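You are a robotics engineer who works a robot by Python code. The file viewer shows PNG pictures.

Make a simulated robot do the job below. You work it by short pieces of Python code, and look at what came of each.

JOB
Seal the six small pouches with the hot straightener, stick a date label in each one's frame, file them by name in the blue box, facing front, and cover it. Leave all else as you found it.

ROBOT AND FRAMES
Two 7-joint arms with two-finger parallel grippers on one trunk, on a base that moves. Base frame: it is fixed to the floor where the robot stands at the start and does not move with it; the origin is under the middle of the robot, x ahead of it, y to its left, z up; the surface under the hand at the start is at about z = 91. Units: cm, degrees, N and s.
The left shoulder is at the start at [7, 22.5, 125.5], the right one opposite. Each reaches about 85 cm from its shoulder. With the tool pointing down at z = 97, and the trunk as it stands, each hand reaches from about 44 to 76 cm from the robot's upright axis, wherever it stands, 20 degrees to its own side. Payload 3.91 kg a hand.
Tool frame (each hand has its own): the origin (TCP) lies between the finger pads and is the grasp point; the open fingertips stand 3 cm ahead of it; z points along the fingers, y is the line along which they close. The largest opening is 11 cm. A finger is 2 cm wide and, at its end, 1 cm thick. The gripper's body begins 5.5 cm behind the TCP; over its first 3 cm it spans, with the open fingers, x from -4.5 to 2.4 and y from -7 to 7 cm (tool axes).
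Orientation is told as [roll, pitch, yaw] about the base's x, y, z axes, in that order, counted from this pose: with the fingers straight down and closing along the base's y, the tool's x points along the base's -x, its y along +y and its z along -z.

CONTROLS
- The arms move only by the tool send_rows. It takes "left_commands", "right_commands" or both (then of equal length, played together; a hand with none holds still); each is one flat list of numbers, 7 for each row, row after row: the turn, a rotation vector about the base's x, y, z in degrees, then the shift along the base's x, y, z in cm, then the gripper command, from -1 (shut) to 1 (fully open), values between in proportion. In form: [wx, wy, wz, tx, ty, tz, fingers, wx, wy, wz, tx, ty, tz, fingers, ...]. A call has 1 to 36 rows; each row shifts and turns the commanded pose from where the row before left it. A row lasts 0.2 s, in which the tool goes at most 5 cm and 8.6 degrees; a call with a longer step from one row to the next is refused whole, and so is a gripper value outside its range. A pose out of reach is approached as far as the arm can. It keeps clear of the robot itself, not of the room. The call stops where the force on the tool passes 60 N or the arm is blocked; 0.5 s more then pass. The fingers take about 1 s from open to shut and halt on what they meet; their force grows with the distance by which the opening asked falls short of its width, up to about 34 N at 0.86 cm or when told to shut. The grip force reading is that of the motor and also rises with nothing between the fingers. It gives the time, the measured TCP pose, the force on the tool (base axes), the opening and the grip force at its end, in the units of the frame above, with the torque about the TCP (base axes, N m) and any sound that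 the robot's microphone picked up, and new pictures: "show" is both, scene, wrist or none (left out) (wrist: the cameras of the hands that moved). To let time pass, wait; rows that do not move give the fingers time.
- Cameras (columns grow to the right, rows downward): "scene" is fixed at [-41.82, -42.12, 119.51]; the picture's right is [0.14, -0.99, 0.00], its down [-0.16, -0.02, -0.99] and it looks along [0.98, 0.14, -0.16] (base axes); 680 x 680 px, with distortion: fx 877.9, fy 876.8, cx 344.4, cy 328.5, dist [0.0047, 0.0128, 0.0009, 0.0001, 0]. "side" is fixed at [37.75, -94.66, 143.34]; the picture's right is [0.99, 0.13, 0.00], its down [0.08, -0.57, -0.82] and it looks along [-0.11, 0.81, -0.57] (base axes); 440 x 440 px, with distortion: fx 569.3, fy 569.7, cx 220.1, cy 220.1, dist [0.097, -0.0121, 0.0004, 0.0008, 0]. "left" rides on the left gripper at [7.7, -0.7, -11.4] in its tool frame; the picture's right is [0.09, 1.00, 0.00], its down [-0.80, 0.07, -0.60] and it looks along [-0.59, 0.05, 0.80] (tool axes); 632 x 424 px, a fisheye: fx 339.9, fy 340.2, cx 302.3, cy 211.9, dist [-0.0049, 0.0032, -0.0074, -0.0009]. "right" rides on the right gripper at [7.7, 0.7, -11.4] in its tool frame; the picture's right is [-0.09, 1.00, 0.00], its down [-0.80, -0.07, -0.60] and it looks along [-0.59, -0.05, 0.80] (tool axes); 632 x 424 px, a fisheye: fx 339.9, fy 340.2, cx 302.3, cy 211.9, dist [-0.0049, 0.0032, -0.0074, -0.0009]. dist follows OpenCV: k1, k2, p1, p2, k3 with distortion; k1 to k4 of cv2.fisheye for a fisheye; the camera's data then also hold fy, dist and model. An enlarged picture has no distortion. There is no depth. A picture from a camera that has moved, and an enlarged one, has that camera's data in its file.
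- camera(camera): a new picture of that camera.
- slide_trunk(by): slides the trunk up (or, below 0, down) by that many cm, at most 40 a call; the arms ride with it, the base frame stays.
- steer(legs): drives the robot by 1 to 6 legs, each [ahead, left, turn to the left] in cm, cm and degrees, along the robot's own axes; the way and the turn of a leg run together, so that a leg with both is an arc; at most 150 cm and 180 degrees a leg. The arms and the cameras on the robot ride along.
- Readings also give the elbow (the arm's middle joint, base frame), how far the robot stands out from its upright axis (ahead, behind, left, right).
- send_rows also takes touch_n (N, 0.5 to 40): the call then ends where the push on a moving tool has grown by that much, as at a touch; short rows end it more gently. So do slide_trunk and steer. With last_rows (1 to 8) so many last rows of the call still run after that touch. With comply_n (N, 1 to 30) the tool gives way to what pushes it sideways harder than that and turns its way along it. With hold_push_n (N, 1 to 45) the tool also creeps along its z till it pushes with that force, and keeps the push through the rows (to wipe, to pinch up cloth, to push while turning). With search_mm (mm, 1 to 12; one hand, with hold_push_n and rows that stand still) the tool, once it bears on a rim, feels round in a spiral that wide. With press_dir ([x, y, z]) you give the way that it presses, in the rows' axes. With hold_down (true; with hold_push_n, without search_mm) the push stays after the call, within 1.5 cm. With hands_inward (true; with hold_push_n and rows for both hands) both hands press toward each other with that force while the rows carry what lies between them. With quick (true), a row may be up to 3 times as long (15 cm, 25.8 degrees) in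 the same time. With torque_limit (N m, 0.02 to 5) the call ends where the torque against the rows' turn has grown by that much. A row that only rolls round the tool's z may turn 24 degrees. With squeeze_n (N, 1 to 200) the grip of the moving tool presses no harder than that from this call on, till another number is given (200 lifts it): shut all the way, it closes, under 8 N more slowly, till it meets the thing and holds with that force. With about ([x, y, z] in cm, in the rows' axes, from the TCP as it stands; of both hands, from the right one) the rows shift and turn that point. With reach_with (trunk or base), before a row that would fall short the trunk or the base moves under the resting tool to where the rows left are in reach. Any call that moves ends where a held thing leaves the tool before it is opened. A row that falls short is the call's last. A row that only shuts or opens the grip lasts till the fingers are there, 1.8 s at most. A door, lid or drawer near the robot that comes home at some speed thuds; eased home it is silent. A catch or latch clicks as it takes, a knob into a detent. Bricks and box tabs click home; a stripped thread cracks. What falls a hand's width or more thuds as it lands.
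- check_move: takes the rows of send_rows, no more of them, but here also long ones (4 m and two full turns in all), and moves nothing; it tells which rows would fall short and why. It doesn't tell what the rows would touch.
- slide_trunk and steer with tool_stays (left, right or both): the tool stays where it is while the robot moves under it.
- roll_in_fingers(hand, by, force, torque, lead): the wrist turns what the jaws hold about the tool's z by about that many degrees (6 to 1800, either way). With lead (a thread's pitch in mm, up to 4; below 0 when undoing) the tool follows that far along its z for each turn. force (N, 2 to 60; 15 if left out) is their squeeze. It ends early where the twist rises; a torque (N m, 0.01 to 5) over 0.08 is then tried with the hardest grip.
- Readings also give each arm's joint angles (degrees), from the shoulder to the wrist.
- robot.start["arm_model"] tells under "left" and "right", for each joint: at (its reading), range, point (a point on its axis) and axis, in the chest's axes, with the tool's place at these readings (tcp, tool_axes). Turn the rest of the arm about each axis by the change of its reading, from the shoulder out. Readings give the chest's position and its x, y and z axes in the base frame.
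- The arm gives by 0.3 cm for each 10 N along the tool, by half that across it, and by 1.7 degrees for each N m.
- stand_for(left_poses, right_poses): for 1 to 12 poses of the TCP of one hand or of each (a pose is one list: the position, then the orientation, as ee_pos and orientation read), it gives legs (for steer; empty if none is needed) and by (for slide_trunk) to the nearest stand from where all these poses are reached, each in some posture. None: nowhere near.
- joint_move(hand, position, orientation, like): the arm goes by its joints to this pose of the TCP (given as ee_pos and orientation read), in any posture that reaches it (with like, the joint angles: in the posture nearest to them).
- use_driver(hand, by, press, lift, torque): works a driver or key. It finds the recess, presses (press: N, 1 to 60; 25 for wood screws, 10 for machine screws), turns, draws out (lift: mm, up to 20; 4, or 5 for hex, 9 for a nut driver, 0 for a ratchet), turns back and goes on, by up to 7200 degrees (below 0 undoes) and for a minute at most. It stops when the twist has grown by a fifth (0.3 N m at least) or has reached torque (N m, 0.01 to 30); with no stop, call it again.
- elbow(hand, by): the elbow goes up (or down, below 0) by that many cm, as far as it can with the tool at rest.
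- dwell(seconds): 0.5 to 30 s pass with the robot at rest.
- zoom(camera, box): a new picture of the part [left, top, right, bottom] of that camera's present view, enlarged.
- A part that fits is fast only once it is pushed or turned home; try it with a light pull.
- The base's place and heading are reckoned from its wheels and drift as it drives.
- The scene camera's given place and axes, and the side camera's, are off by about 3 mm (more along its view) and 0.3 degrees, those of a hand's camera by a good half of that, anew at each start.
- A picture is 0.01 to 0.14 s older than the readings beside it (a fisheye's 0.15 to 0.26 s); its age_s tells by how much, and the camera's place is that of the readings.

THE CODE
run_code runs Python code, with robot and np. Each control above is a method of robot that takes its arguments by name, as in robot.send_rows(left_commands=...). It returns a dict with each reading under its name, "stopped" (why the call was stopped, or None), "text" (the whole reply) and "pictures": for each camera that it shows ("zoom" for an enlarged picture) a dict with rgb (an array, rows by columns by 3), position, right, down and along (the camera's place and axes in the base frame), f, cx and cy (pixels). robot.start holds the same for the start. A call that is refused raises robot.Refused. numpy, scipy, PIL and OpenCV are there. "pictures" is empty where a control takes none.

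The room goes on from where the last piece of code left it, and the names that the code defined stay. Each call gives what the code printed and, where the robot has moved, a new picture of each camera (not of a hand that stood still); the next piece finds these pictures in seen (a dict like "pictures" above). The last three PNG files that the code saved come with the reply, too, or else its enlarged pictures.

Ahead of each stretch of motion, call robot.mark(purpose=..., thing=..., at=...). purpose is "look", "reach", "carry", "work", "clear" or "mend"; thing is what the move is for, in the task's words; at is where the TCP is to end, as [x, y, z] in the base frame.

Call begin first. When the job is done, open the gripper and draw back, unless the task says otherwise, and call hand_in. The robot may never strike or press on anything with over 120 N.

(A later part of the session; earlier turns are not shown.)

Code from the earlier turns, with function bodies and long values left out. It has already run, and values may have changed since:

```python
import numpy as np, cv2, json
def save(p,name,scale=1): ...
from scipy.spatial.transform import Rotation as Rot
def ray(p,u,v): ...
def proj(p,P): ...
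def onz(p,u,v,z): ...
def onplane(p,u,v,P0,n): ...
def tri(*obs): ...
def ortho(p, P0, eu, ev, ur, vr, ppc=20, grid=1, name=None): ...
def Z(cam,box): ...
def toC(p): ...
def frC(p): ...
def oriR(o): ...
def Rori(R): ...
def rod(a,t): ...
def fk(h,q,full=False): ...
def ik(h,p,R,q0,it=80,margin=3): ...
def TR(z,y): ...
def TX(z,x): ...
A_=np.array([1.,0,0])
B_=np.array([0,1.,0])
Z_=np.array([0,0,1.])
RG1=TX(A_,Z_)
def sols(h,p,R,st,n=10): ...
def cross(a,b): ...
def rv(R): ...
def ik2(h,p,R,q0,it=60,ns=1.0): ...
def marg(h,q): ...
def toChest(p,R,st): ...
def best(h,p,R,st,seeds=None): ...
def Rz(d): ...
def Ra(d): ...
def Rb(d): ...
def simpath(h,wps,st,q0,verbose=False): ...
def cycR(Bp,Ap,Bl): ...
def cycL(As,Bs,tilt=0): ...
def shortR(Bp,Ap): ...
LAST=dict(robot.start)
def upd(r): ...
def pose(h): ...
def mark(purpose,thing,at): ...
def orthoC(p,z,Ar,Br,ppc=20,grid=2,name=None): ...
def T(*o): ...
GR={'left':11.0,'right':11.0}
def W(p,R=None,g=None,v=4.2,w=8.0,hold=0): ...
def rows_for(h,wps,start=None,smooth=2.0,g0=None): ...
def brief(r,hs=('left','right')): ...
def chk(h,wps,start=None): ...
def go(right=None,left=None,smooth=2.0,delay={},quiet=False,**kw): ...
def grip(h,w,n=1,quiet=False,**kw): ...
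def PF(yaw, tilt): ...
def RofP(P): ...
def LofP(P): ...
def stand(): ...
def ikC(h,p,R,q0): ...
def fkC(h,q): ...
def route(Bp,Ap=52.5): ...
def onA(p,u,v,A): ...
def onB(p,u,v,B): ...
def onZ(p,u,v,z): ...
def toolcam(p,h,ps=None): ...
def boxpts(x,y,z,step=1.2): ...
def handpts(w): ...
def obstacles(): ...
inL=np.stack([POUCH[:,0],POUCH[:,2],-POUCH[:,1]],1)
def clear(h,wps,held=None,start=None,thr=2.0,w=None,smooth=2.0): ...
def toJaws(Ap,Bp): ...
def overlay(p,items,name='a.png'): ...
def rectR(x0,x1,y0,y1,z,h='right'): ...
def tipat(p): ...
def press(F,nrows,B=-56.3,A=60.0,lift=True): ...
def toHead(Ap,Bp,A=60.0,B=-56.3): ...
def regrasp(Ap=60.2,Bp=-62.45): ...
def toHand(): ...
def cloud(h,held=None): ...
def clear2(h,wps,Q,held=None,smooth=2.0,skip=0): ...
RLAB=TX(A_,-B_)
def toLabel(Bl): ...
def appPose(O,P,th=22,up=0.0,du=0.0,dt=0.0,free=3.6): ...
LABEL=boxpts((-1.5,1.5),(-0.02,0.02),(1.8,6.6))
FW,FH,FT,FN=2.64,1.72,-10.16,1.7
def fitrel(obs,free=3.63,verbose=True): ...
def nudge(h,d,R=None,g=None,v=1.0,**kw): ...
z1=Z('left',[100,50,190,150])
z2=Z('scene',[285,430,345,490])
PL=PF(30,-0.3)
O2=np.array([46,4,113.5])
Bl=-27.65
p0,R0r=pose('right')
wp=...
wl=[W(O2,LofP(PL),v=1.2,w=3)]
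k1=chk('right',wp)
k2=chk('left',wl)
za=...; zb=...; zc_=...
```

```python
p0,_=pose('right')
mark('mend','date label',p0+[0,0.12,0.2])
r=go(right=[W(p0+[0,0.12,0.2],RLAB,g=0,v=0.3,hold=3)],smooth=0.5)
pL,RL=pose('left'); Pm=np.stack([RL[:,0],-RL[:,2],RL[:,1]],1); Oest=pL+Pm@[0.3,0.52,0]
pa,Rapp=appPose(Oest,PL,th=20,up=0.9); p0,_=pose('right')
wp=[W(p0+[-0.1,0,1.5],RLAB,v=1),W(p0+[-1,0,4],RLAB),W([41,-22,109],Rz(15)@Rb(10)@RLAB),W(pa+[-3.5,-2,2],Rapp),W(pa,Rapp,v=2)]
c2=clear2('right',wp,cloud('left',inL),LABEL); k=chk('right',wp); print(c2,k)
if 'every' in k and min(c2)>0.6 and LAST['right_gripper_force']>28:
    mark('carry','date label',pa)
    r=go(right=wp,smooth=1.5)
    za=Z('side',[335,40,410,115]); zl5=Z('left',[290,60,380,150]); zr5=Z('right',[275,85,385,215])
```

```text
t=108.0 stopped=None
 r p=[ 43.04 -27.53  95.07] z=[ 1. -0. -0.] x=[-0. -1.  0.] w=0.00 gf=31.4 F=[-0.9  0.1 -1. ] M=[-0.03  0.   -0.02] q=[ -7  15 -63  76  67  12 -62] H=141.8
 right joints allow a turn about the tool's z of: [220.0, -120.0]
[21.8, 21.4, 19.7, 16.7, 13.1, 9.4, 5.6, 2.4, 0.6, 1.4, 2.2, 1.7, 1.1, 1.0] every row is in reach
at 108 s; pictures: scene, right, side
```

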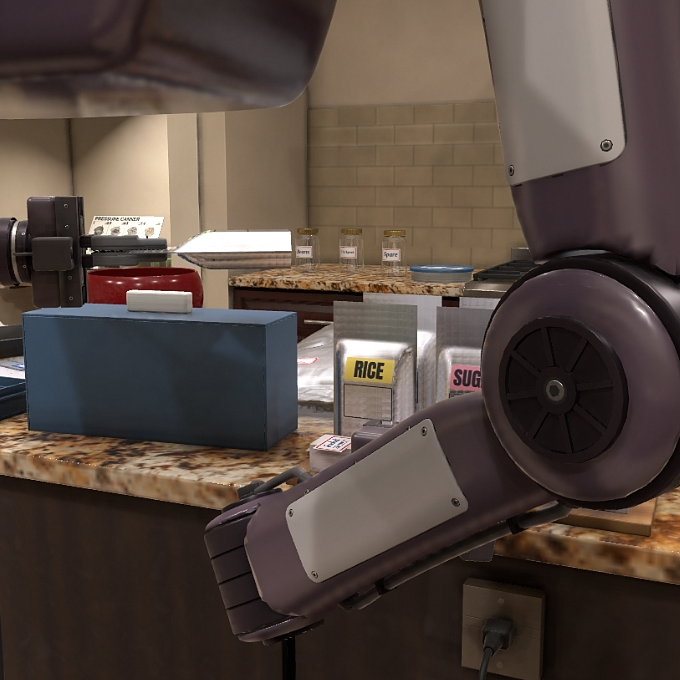

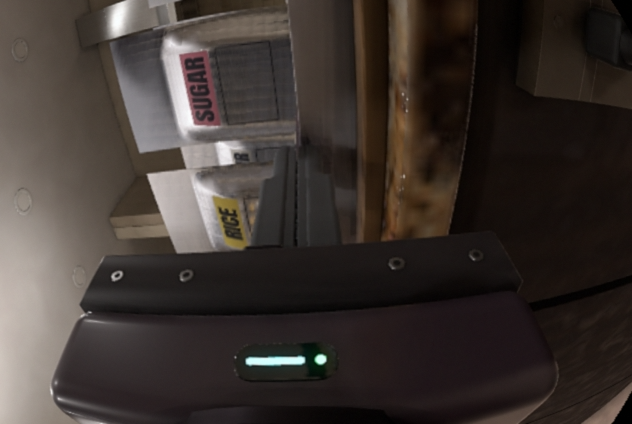

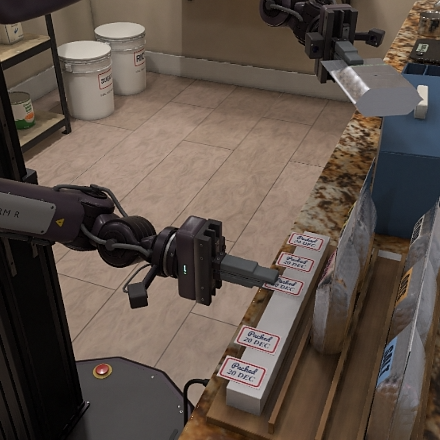

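```python
def upToFrame(pa,Rapp):
    p0,_=pose('right')
    return [W(p0+[-0.1,0,1.5],RLAB,v=1),W(p0+[-1,0,4],RLAB),W([40,-22,112],Rz(15)@Rb(10)@RLAB),W(pa+[-3.5,-2,2.5],Rapp),W(pa,Rapp,v=2)]
wp=upToFrame(pa,Rapp)
c2=clear2('right',wp,cloud('left',inL),LABEL,smooth=1.5); k=chk('right',wp); print(c2,k)
if 'every' in k and min(c2)>0.8:
    mark('carry','date label',pa)
    r=go(right=wp,smooth=1.5)
    za=Z('side',[335,40,410,115]); zl5=Z('left',[290,60,380,150]); zr5=Z('right',[275,85,385,215])
```

```text
[21.7, 21.3, 19.3, 16.1, 12.7, 9.5, 6.4, 3.3, 1.8, 2.0, 2.8, 2.2, 1.2, 1.0] every row is in reach
t=111.8 stopped=None
 r p=[ 47.97  -6.21 118.63] z=[ 0.82  0.47 -0.34] x=[ 0.5  -0.87  0.  ] w=0.00 gf=31.7 F=[-0.1  0.3 -0.3] M=[-0.01 -0.    0.01] q=[ 22  11 -72 112  41 -50 -83] H=142.0
 right joints allow a turn about the tool's z of: [80.0, -270.0]
at 112 s; pictures: scene, right, side, 196_zoom.png, 197_zoom.png, 198_zoom.png
```

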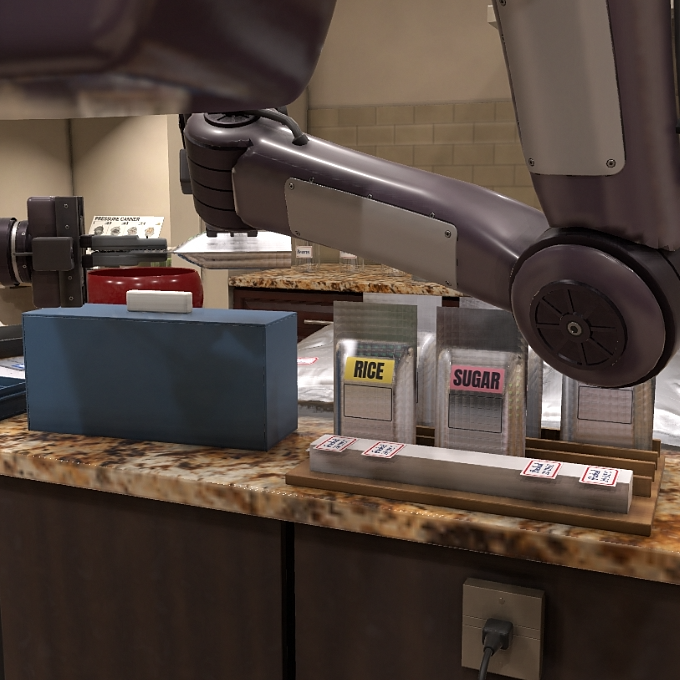

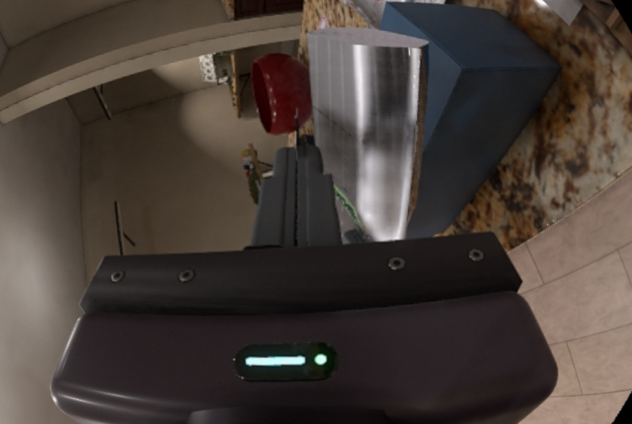

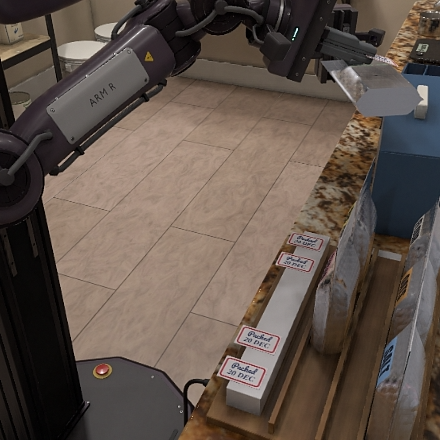

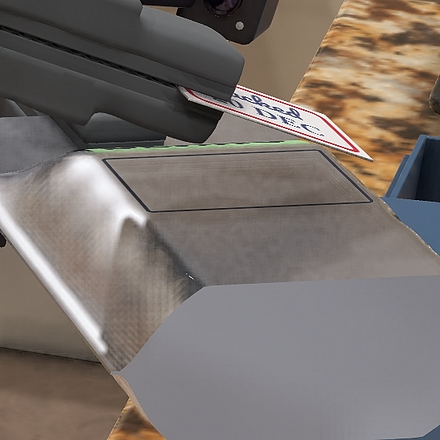

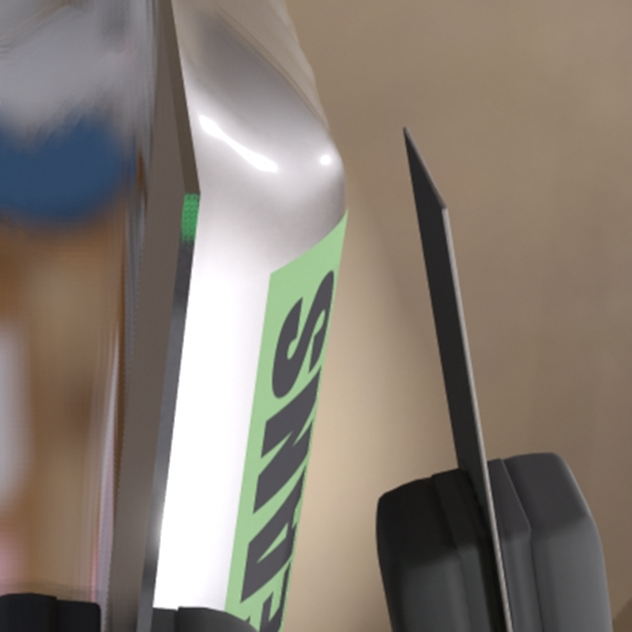

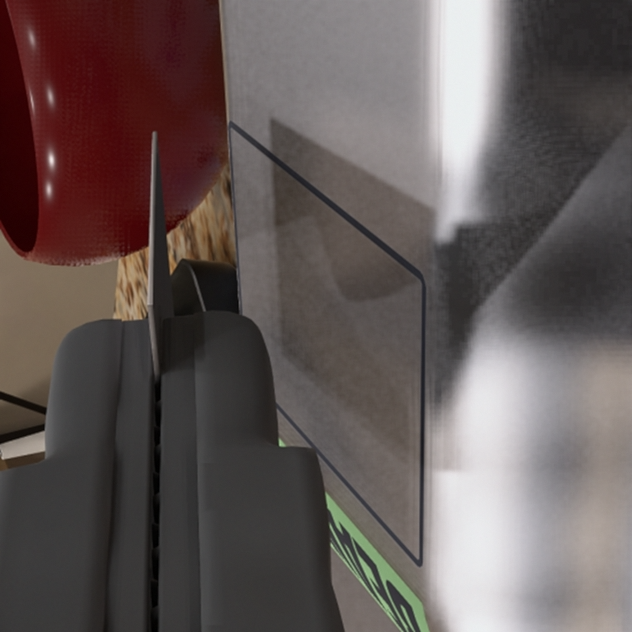

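```python
obs=[(za,'side','TL',(101,160)),(za,'side','TR',(322,150)),(za,'side','BL',(150,212)),(za,'side','BR',(374,202)),(za,'side','eT',(327,116)),(za,'side','eB',(374,161)),(za,'side','hB',(187,100)),
 (zr5,'right','BR',(229,121)),(zr5,'right','BL',(425,278)),(zr5,'right','TL',(421,569)),(zr5,'right','eB',(155,131)),(zr5,'right','hB',(151,305)),
 (zl5,'left','eT',(445,208)),(zl5,'left','eB',(405,127)),(zl5,'left','sR',(192,193))]
rel,P,O,E,RE=fitrel(obs)
print('face normal',P[:,2])
```

```text
end minus target (u,t,n) [-0.05 -0.4   1.05] yaw -0.3 roll -1.1 pitch 18.9 pouch [ 0.35  0.64 -0.02 -0.87  0.37 -0.12] label [ 0.1  -0.05 -0.09  0.44  0.37  0.12] cams [-0.26  0.24  0.04 -0.11 -0.14 -0.02 -0.09 -0.1  -0.08]
 res cm [0.02, 0.07, 0.02, 0.03, 0.04, 0.0, 0.04, 0.03, 0.03, 0.05, 0.01, 0.01, 0.02, 0.02, 0.03]
face normal [-0.    0.02  1.  ]
at 112 s; pictures: none, as the robot has not moved
```

```python
p0,R0r=pose('right')
mark('work','date label',p0+P@[0.03,0.4,-1.45])
r=go(right=[W(p0+P@[0.03,0.4,-0.75],R0r,v=0.6),W(p0+P@[0.03,0.4,-1.45],R0r,v=0.25,hold=4)],smooth=0.7); brief(r,['left'])
za=Z('side',[335,40,410,115]); zl5=Z('left',[290,60,380,150]); zr5=Z('right',[275,85,385,215])
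```

```text
t=113.7 stopped=None
 r p=[ 47.9   -5.81 117.31] z=[ 0.82  0.47 -0.33] x=[ 0.5  -0.87 -0.  ] w=0.00 gf=31.7 F=[-0.9 -0.1  2.2] M=[ 0.15 -0.15  0.03] q=[ 22  11 -73 111  41 -48 -82] H=142.0
 right joints allow a turn about the tool's z of: [90.0, -260.0]
t=113.7 stopped=None
 l p=[ 46.21   4.02 113.33] z=[ 0.5  -0.87 -0.  ] x=[ 0.87  0.5  -0.01] w=0.08 gf=34.0 F=[-0.4 -0.   0.1] M=[0.33 0.31 0.  ] q=[  65   80 -120  103   40   41  -20] H=142.0
 right joints allow a turn about the tool's z of: [90.0, -260.0]
at 114 s; pictures: scene, right, side, 201_zoom.png, 202_zoom.png, 203_zoom.png
```

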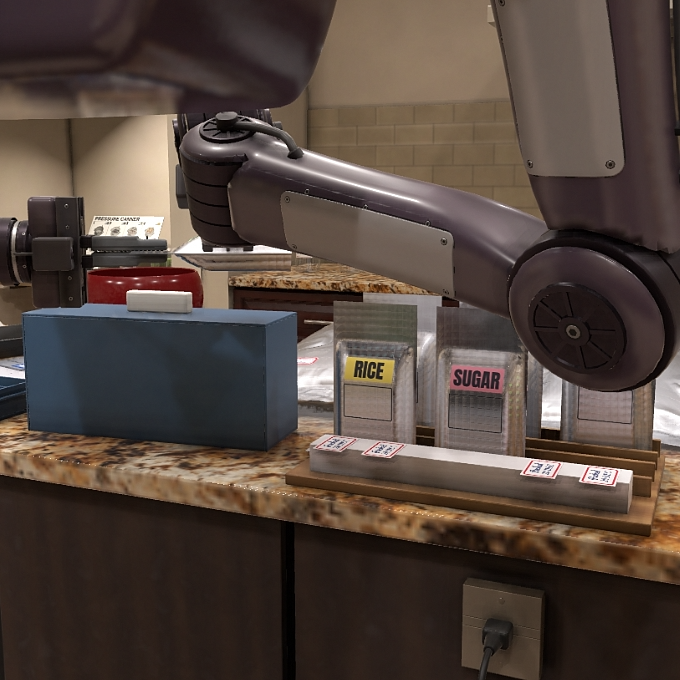

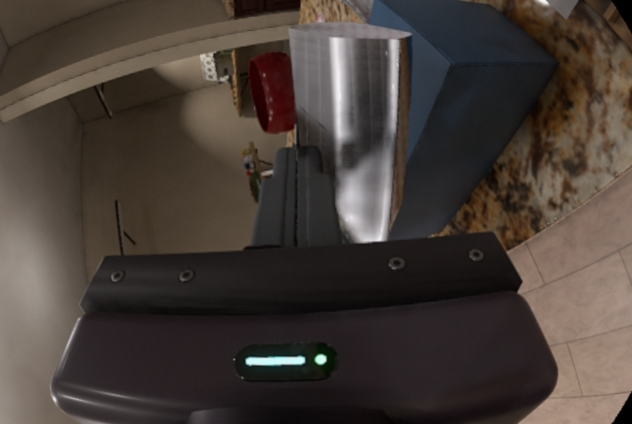

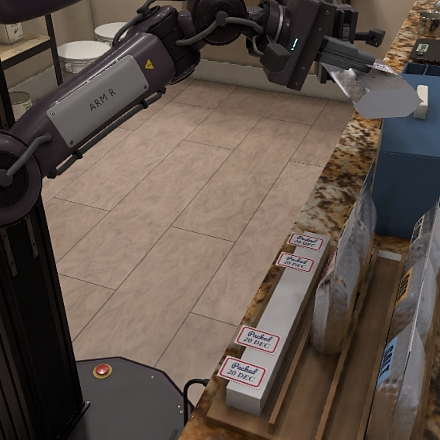

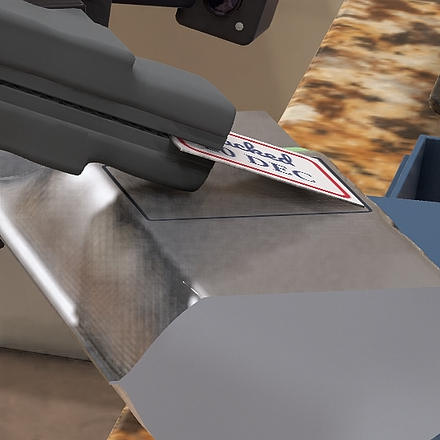

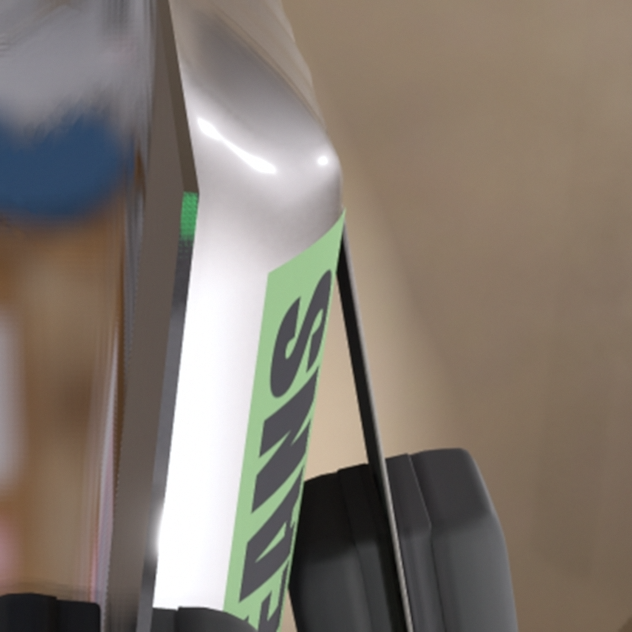

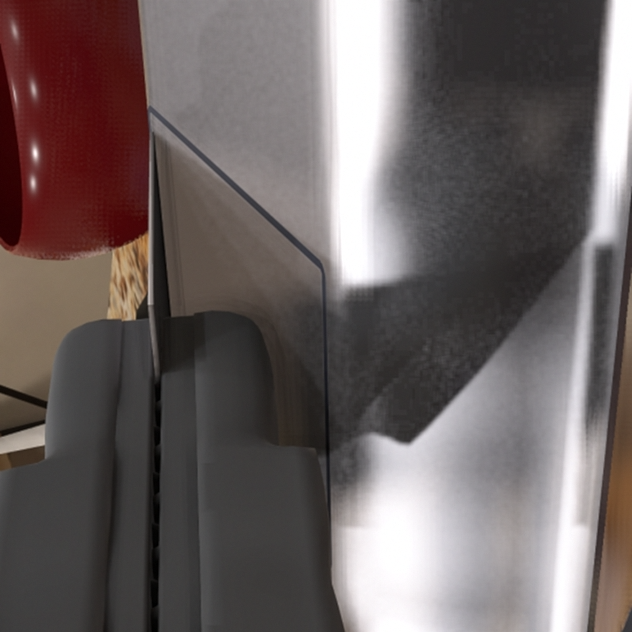

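```python
p0,R0r=pose('right')
mark('clear','date label',p0+P@[-1.6,0,0.4])
r=go(right=[W(p0+P@[0,0,0.25],R0r,g=0,v=0.3),W(p0+P@[0,0,0.4],R0r,g=0.6,v=0.15,hold=2)],smooth=0.3)
za=Z('side',[335,40,410,115]); zl5=Z('left',[290,60,380,150])
p0,R0r=pose('right')
r=go(right=[W(p0+P@[-1.6,0,0],R0r,v=0.4)],smooth=0.5)
zb=Z('side',[335,40,410,115])
```

```text
t=114.8 stopped=None
 r p=[ 47.96  -5.65 117.56] z=[ 0.82  0.47 -0.34] x=[ 0.5  -0.87  0.  ] w=0.56 gf=0.0 F=[0.5 0.3 1.7] M=[ 0.02 -0.06  0.04] q=[ 22  11 -73 111  41 -48 -82] H=142.0
 right joints allow a turn about the tool's z of: [90.0, -260.0]
t=116.2 stopped=None
 r p=[ 46.47  -6.66 117.4 ] z=[ 0.82  0.46 -0.34] x=[ 0.5  -0.87  0.01] w=0.57 gf=0.2 F=[ 0.2 -0.   0.2] M=[ 0.02 -0.03 -0.01] q=[ 21  13 -74 114  44 -48 -85] H=142.0
 right joints allow a turn about the tool's z of: [100.0, -270.0]
at 116 s; pictures: scene, right, side, 206_zoom.png, 207_zoom.png, 209_zoom.png
```

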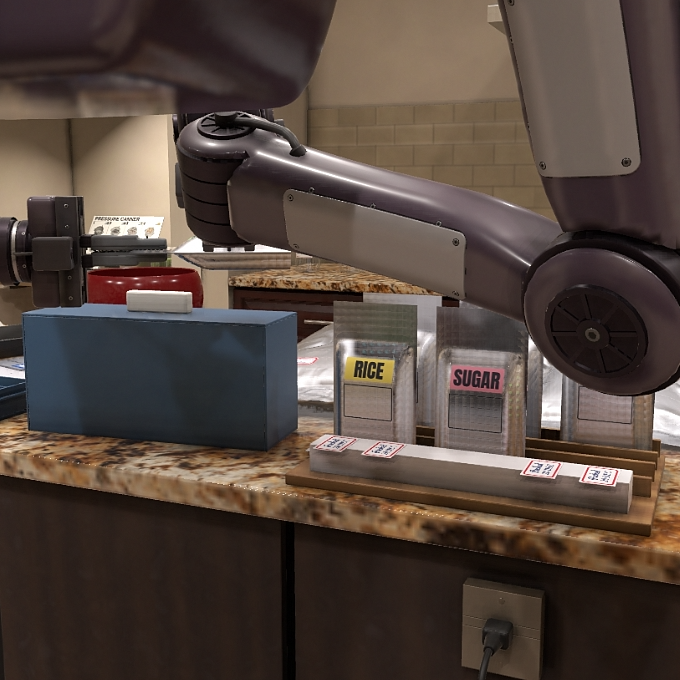

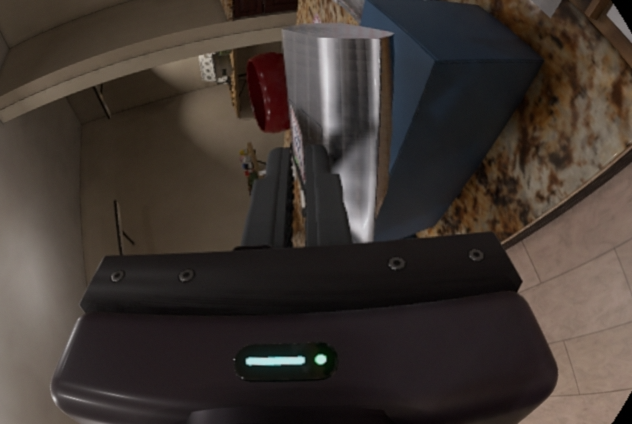

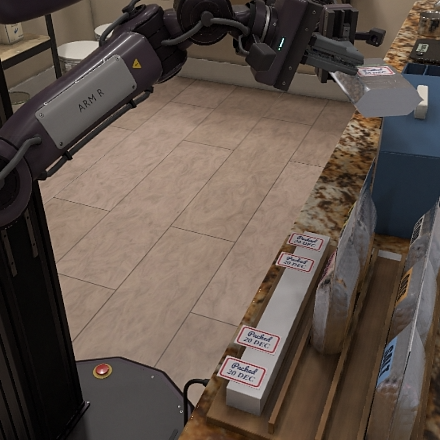

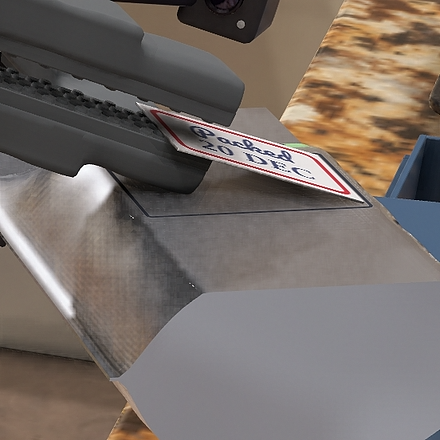

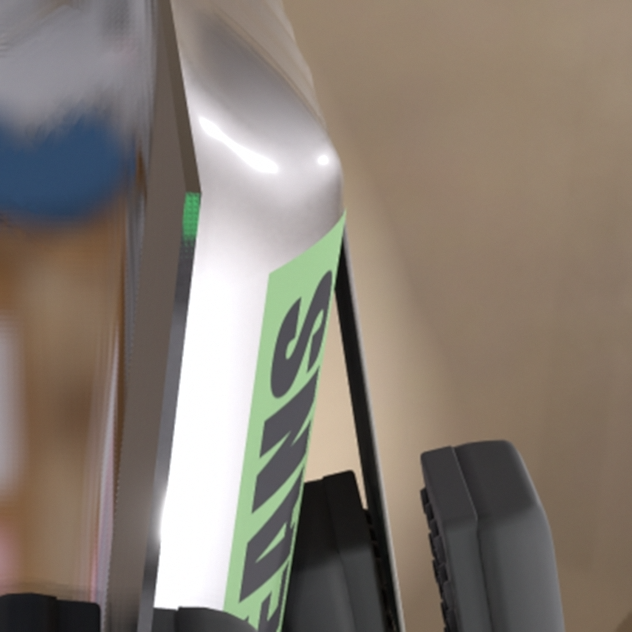

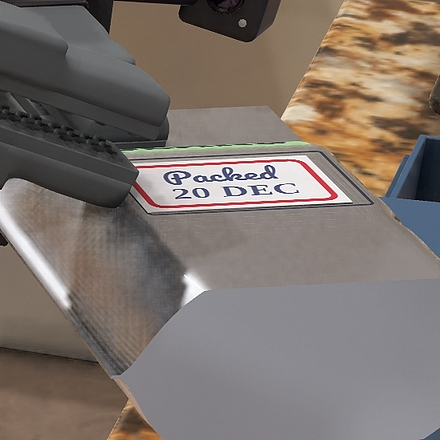

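```python
za=Z('side',[335,40,410,115]); zr5=Z('right',[265,85,375,215])
def faceview(pics,name='a.png',ppc=70):
    pL,RL=pose('left'); Pm=np.stack([RL[:,0],-RL[:,2],RL[:,1]],1); Fc=pL+Pm@[0.33,0.6+FT,FN]
    save(np.hstack([ortho(p,frC(Fc),frC(Pm[:,0]),frC(Pm[:,1]),(-4,4),(-3.2,3.2),ppc=ppc,grid=0) for p in pics]),name)
faceview([za,zr5])
```

```text
at 116 s; pictures: a.png
```

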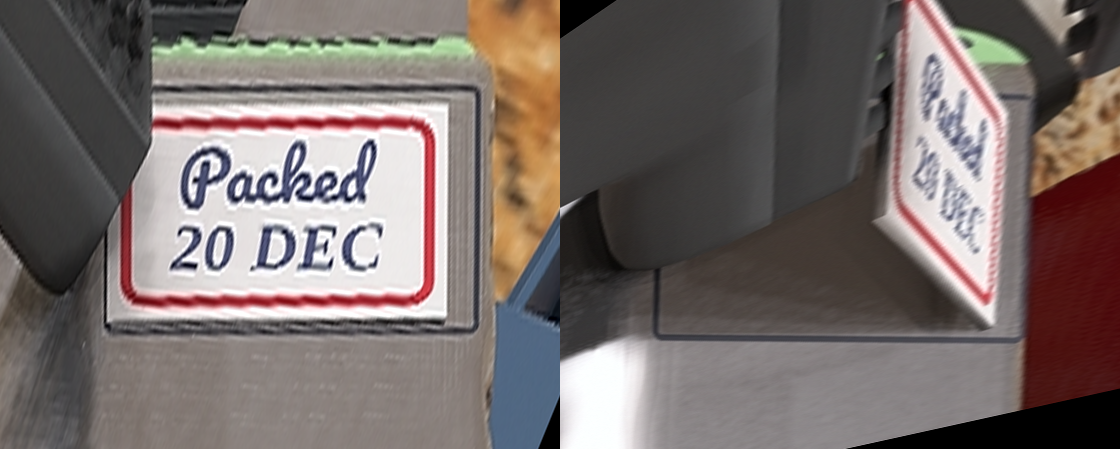

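```python
def pinchPath(P,O):
    Fc=O+P@[0,FT,0]; Rp=TX(P[:,0],-P[:,1]); p0,R0r=pose('right')
    return [W(p0+P@[-3.2,0,0.1],R0r,g=GR['right'],v=2),W(Fc+P@[-9.3,0,0.6],Rot.from_rotvec(0.7*rv(Rp@R0r.T)).as_matrix()@R0r,g=6.0,v=1.5,w=5),W(Fc+P@[-8.7,0,0],Rp,v=0.6,hold=1)],[W(Fc+P@[-0.8,0,0.03],Rp,v=2.5)]
w1,w2=pinchPath(P,O); k=chk('right',w1+w2); print(k,clear('right',w1+w2,thr=3))
if 'every' in k:
    mark('reach','date label',w2[-1]['p'])
    r=go(right=w1,smooth=1)
    za=Z('side',[325,35,415,125]); zl5=Z('left',[240,40,400,200])
```

```text
every row is in reach (12, {})
t=118.1 stopped=None
 r p=[ 43.54  -8.27 113.91] z=[ 0.87  0.5  -0.01] x=[ 0.5  -0.87  0.02] w=6.02 gf=0.0 F=[ 0.5  0.3 -0.5] M=[ 0.01  0.   -0.01] q=[ 16  19 -84 107  53 -15 -80] H=142.0
 right joints allow a turn about the tool's z of: [270.0, -110.0]
at 118 s; pictures: scene, right, side, 215_zoom.png, 216_zoom.png
```

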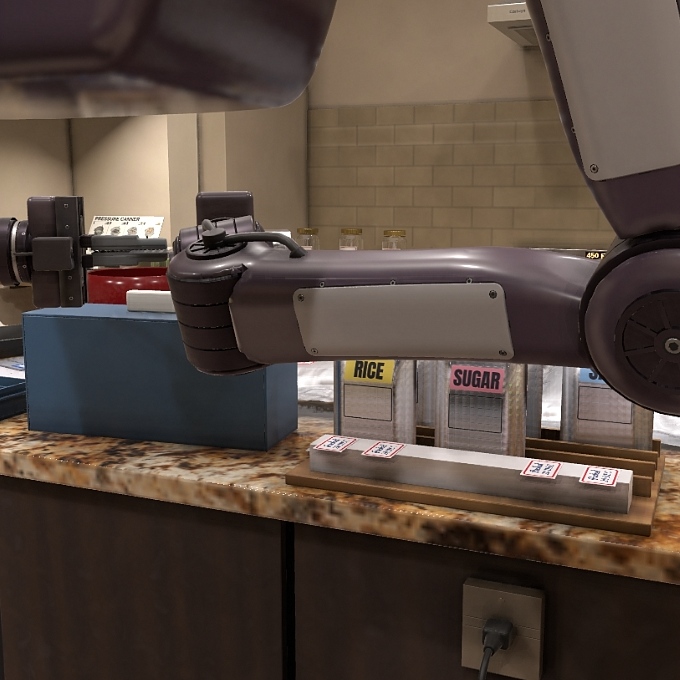

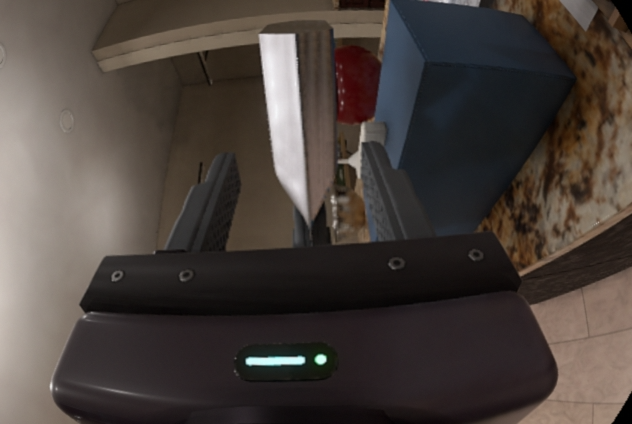

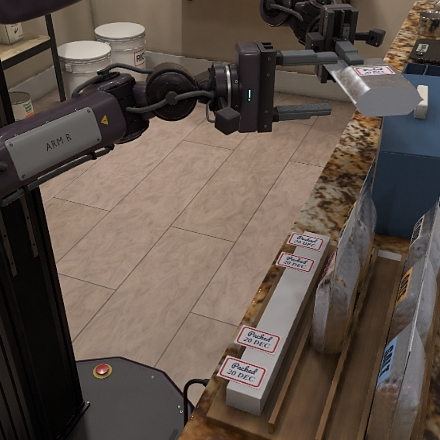

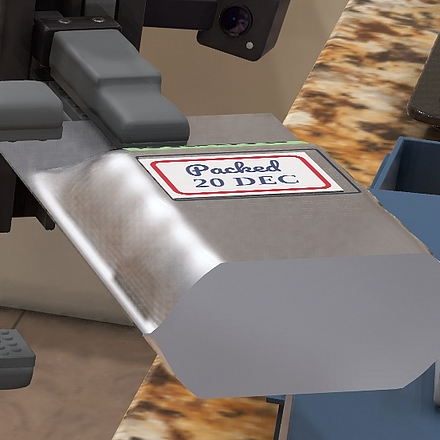

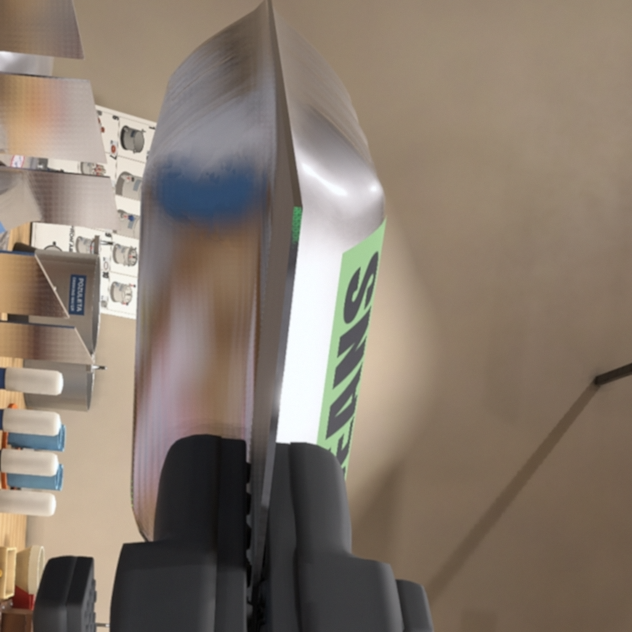

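```python
zr6=Z('right',[230,10,400,240]); zf=Z('right',[520,0,632,80])
```

```text
at 118 s; pictures: 218_zoom.png, 219_zoom.png
```

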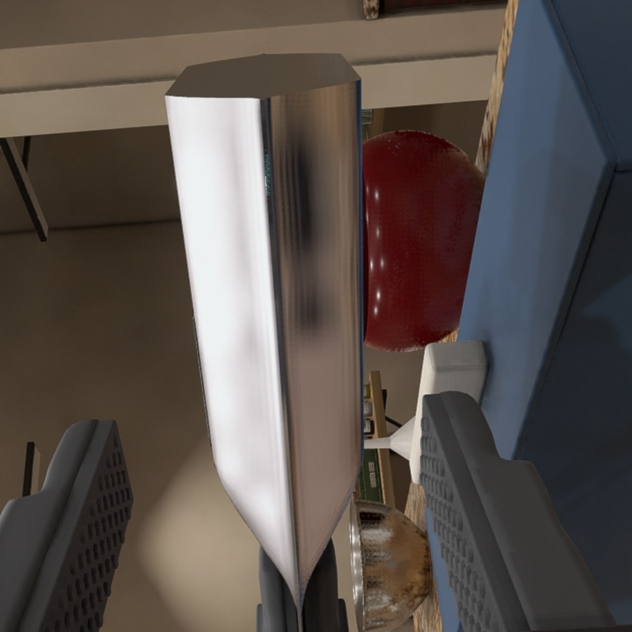

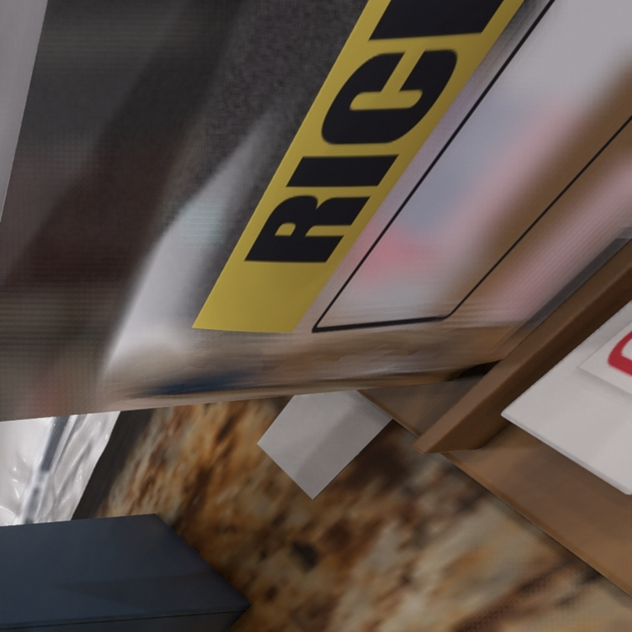

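```python
print('fallen',[onZ(zf,*uv,91.05) for uv in [(313,498),(258,443),(392,419)]],onZ(zf,392,419,92))
t=toolcam(zr6,'right'); ys=[onplane(t,*uv,[0,0,4.1],Z_) for uv in [(270,200),(284,400),(291,500)]]; print(ys,onplane(t,116,420,[1,0,0],A_),onplane(t,423,397,[1,0,0],A_))
p0,Rp=pose('right'); Rp=TX(P[:,0],-P[:,1])
dy=ys[1][1]-(onplane(t,116,420,[1,0,0],A_)[1]+onplane(t,423,397,[1,0,0],A_)[1])/2; print(dy)
tg=p0+Rp@[0,dy,7.8]
r=go(right=[W(tg,Rp,v=2.5)],smooth=1.5)
mark('work','date label',tg)
r=grip('right',0,squeeze_n=20); 
r=upd(robot.dwell(seconds=1.0)); brief(r)
za=Z('side',[325,35,415,125])
```

```text
fallen [array([56.13, -9.7 , 91.05]), array([60.87, -9.68, 91.05]), array([ 56.07, -12.3 ,  91.05])] [ 55.27 -12.66  92.  ]
[array([4.36, 0.39, 4.1 ]), array([0.45, 0.33, 4.1 ]), array([-2.02,  0.28,  4.1 ])] [ 1.   -2.89  2.62] [1.   2.99 2.56]
0.2724471764302706
t=119.6 stopped=None
 r p=[ 50.35  -4.49 113.42] z=[ 0.87  0.5  -0.01] x=[ 0.5  -0.87  0.02] w=6.02 gf=0.0 F=[ 0.4 -0.1  0.3] M=[ 0.01 -0.03  0.02] q=[ 23  10 -80  93  46 -17 -72] H=142.0
 right joints allow a turn about the tool's z of: [160.0, -150.0]
t=121.3 stopped=None
 r p=[ 50.4   -4.48 113.48] z=[ 0.87  0.5  -0.01] x=[ 0.5  -0.86  0.02] w=3.79 gf=19.3 F=[ 0.7 -0.1  0.9] M=[ 0.06  0.04 -0.03] q=[ 23  11 -80  94  45 -17 -72] H=142.0
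 right joints allow a turn about the tool's z of: [160.0, -150.0]
t=122.3 stopped=None
 l p=[ 46.23   4.16 113.39] z=[ 0.5  -0.87  0.01] x=[ 0.87  0.5  -0.01] w=0.08 gf=34.1 F=[-0.9 -0.9  0.5] M=[0.14 0.13 0.  ] q=[  64   79 -120  103   40   41  -20]
 r p=[ 50.4   -4.48 113.47] z=[ 0.87  0.5  -0.01] x=[ 0.5  -0.86  0.02] w=3.80 gf=19.8 F=[0.7 0.4 1.2] M=[ 0.14  0.02 -0.04] q=[ 23  11 -80  94  45 -17 -72] H=142.0
at 122 s; pictures: scene, right, side, 223_zoom.png
```

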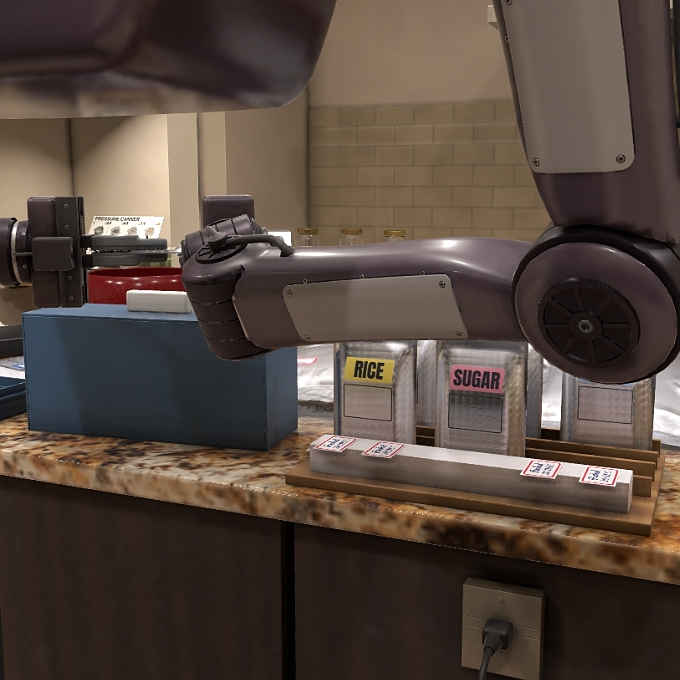

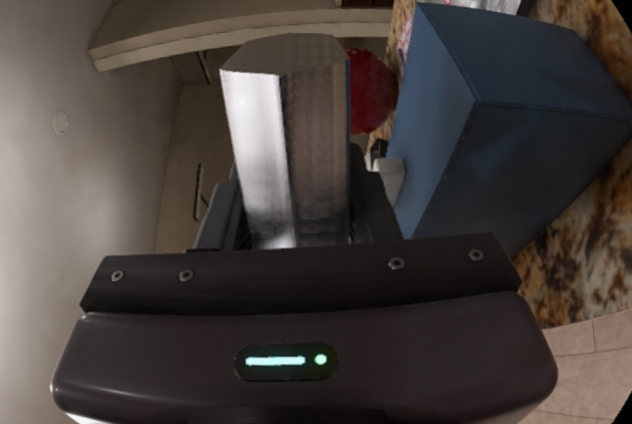

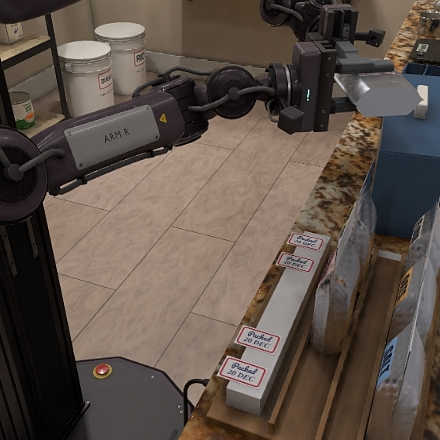

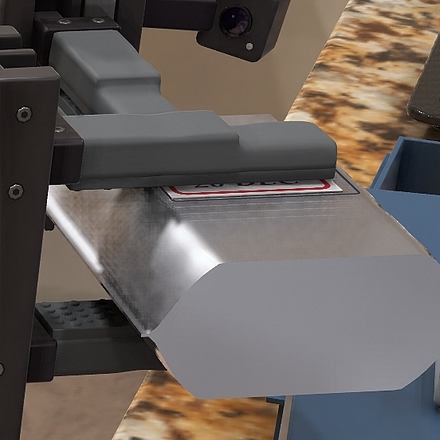

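```python
RF=TX(-Z_,-B_)
qL=np.array(LAST['left_joint angles'])
for dB in (0,8,16,24):  # slot's B minus base's B is 15+dB
    q=qL; out=[]
    for p,R in [([46,4,118],LofP(PF(30,25))),([48,-5+dB,119],LofP(PF(-25,60))),([52.5,-5+dB,113],RF),([52.5,-5+dB,107],RF),([57,-5+dB,113],RF)]:
        q,e=ikC('left',p,R,q); out.append((q.round().astype(int).tolist(),round(e,1)))
    print(15+dB,out[2:])
p0,Rp=pose('right')
mark('clear','date label',p0+Rp@[0,0,-9])
r=grip('right',6.0,squeeze_n=200,quiet=True)
wr=[W(p0+Rp@[0,0,-8.5],Rp,v=3.5),W([39,-20,108],Rz(15)@Ra(55)@RG1,g=10.3),W([42,-30.3,101.5],RG1)]
wl=[W([46,4,117.5],LofP(PF(30,28)),v=1.5,w=6)]
k1=chk('right',wr); k2=chk('left',wl); print(k1,k2,clear('right',wr),clear('left',wl,inL,w=0.1,thr=3))
if 'every' in k1 and 'every' in k2:
    mark('reach','SUGAR pouch',wr[-1]['p'])
    r=go(right=wr,left=wl,delay={'left':5})
    za=Z('side',[325,15,415,105])
```

```text
15 [([110, 27, -124, 94, -64, 16, -115], np.float64(0.0)), ([100, 26, -122, 89, -63, 9, -118], np.float64(0.0)), ([108, 21, -125, 81, -65, 20, -121], np.float64(0.0))]
23 [([111, 38, -125, 95, -67, 14, -126], np.float64(0.0)), ([101, 38, -122, 91, -65, 8, -128], np.float64(0.0)), ([108, 32, -125, 83, -67, 18, -131], np.float64(0.0))]
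31 [([111, 48, -126, 93, -70, 13, -138], np.float64(0.0)), ([101, 48, -123, 89, -66, 7, -140], np.float64(0.0)), ([109, 41, -127, 80, -68, 18, -142], np.float64(0.0))]
39 [([112, 56, -128, 86, -72, 13, -151], np.float64(0.0)), ([102, 55, -124, 83, -66, 9, -152], np.float64(0.0)), ([109, 46, -130, 74, -69, 19, -154], np.float64(0.0))]
every row is in reach every row is in reach (17, {}) (7, {})
t=127.2 stopped=None
 r p=[ 42.   -30.21 101.68] z=[1.   0.01 0.01] x=[-0.01 -0.    1.  ] w=10.24 gf=0.0 F=[ 0.1  0.3 -0.4] M=[-0.01 -0.05  0.03] q=[  -6   28  -70   96   72    4 -158]
 l p=[ 46.     3.76 117.54] z=[ 0.44 -0.76 -0.47] x=[0.87 0.5  0.  ] w=0.08 gf=33.9 F=[ 0.2 -0.8  0. ] M=[0.12 0.08 0.01] q=[  83   94 -107  122  -17   24  -29] H=141.9
 left joints allow a turn about the tool's z of: [140.0, -200.0] | right joints allow a turn about the tool's z of: [350.0, -20.0]
at 127 s; pictures: scene, right, left, side, 229_zoom.png
```

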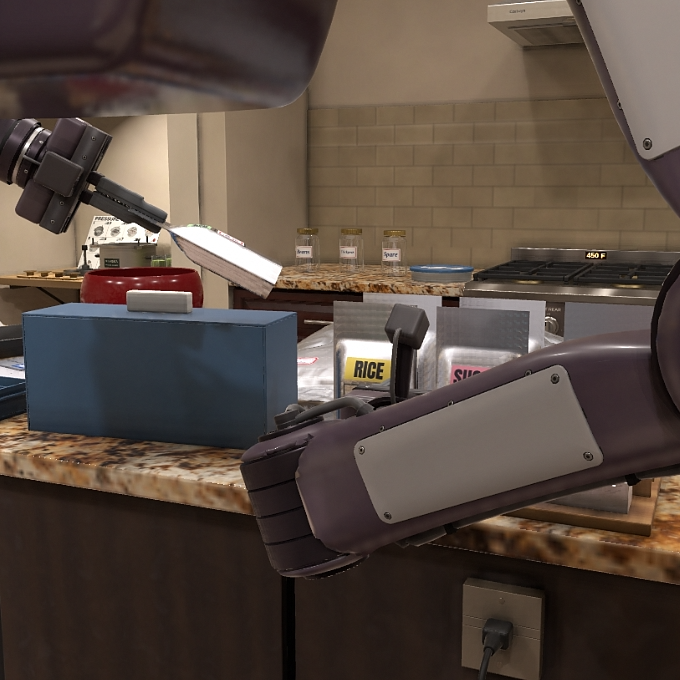

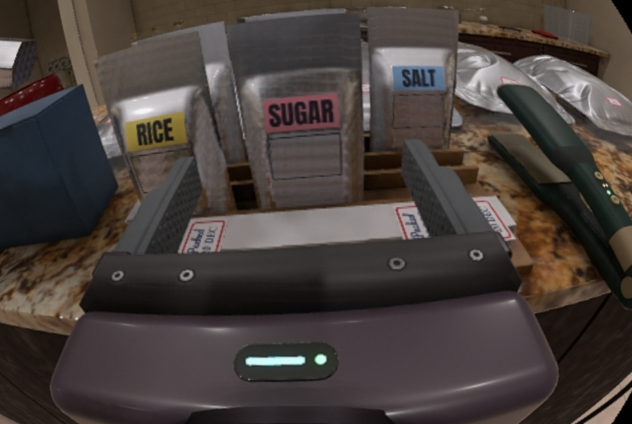

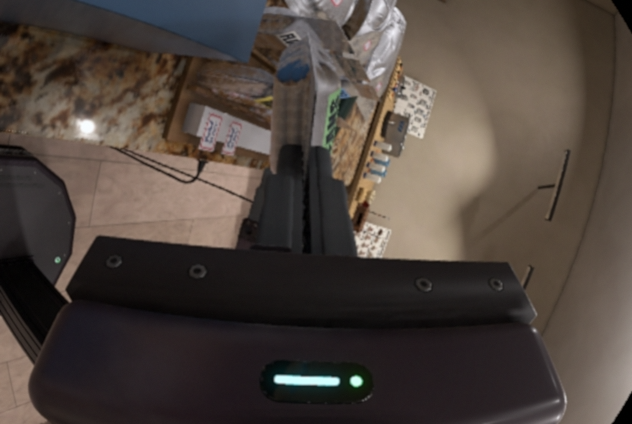

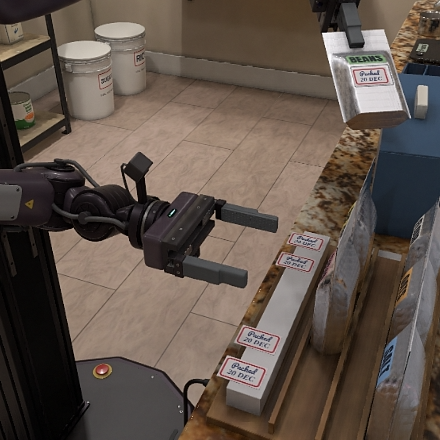

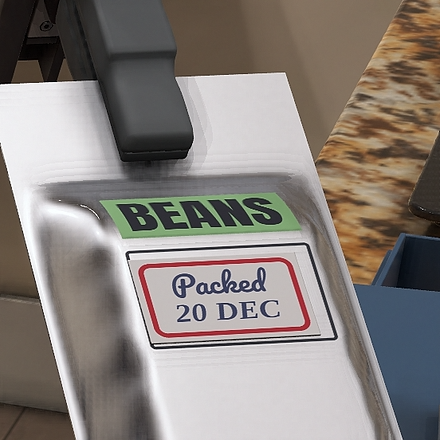

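```python
LC=np.array([45,1,117.5])
def upright(): return [W([44.5,3,120],LofP(PF(-10,52))),W([44.5,2,120],LofP(PF(-55,75))),W(LC,RF)]
wl=upright(); k=chk('left',wl); c=clear('left',wl,inL,w=0.1,thr=3); print(k,c)
refR=robot.camera(camera='right')['pictures']['right']; refRz=Z('right',[100,0,500,250]); refPose=pose('right')
if 'every' in k and all(v[0]>1.2 for v in c[1].values()):
    mark('carry','BEANS pouch',LC+[0,30.5,0])
    r=go(left=wl)
    r=upd(robot.steer(legs=[[0,30.5,0]])); brief(r); print(LAST['robot x, y, heading'])
    za=Z('left',[150,60,470,260])
```

```text
every row is in reach (19, {('held', 'cover'): (2.1, 3)})
t=131.4 stopped=None
 l p=[ 44.77   1.09 117.41] z=[-0.01 -0.01 -1.  ] x=[-0.   -1.    0.01] w=0.08 gf=34.3 F=[ 0.   0.2 -1.6] M=[ 0.02 -0.03  0.01] q=[ 123   45 -127  116  -69   15 -114] H=142.0
 left joints allow a turn about the tool's z of: [60.0, -290.0]
t=133.5 stopped=None
 l p=[ 44.77  31.53 117.35] z=[-0.01 -0.01 -1.  ] x=[-0.   -1.    0.01] w=0.08 gf=33.7 F=[-0.   0.1 -1.2] M=[-0.03 -0.01  0.01] q=[ 123   45 -126  116  -69   15 -113]
 r p=[ 41.9    0.08 101.67] z=[1.   0.   0.01] x=[-0.01 -0.    1.  ] w=10.24 gf=0.0 F=[-0.3  0.2  0.2] M=[ 0.    0.   -0.04] q=[  -6   28  -69   96   72    4 -157] H=142.0
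[4.33, 9.4, -14.8]
at 133 s; pictures: scene, right, left, side, 233_zoom.png, 236_zoom.png
```

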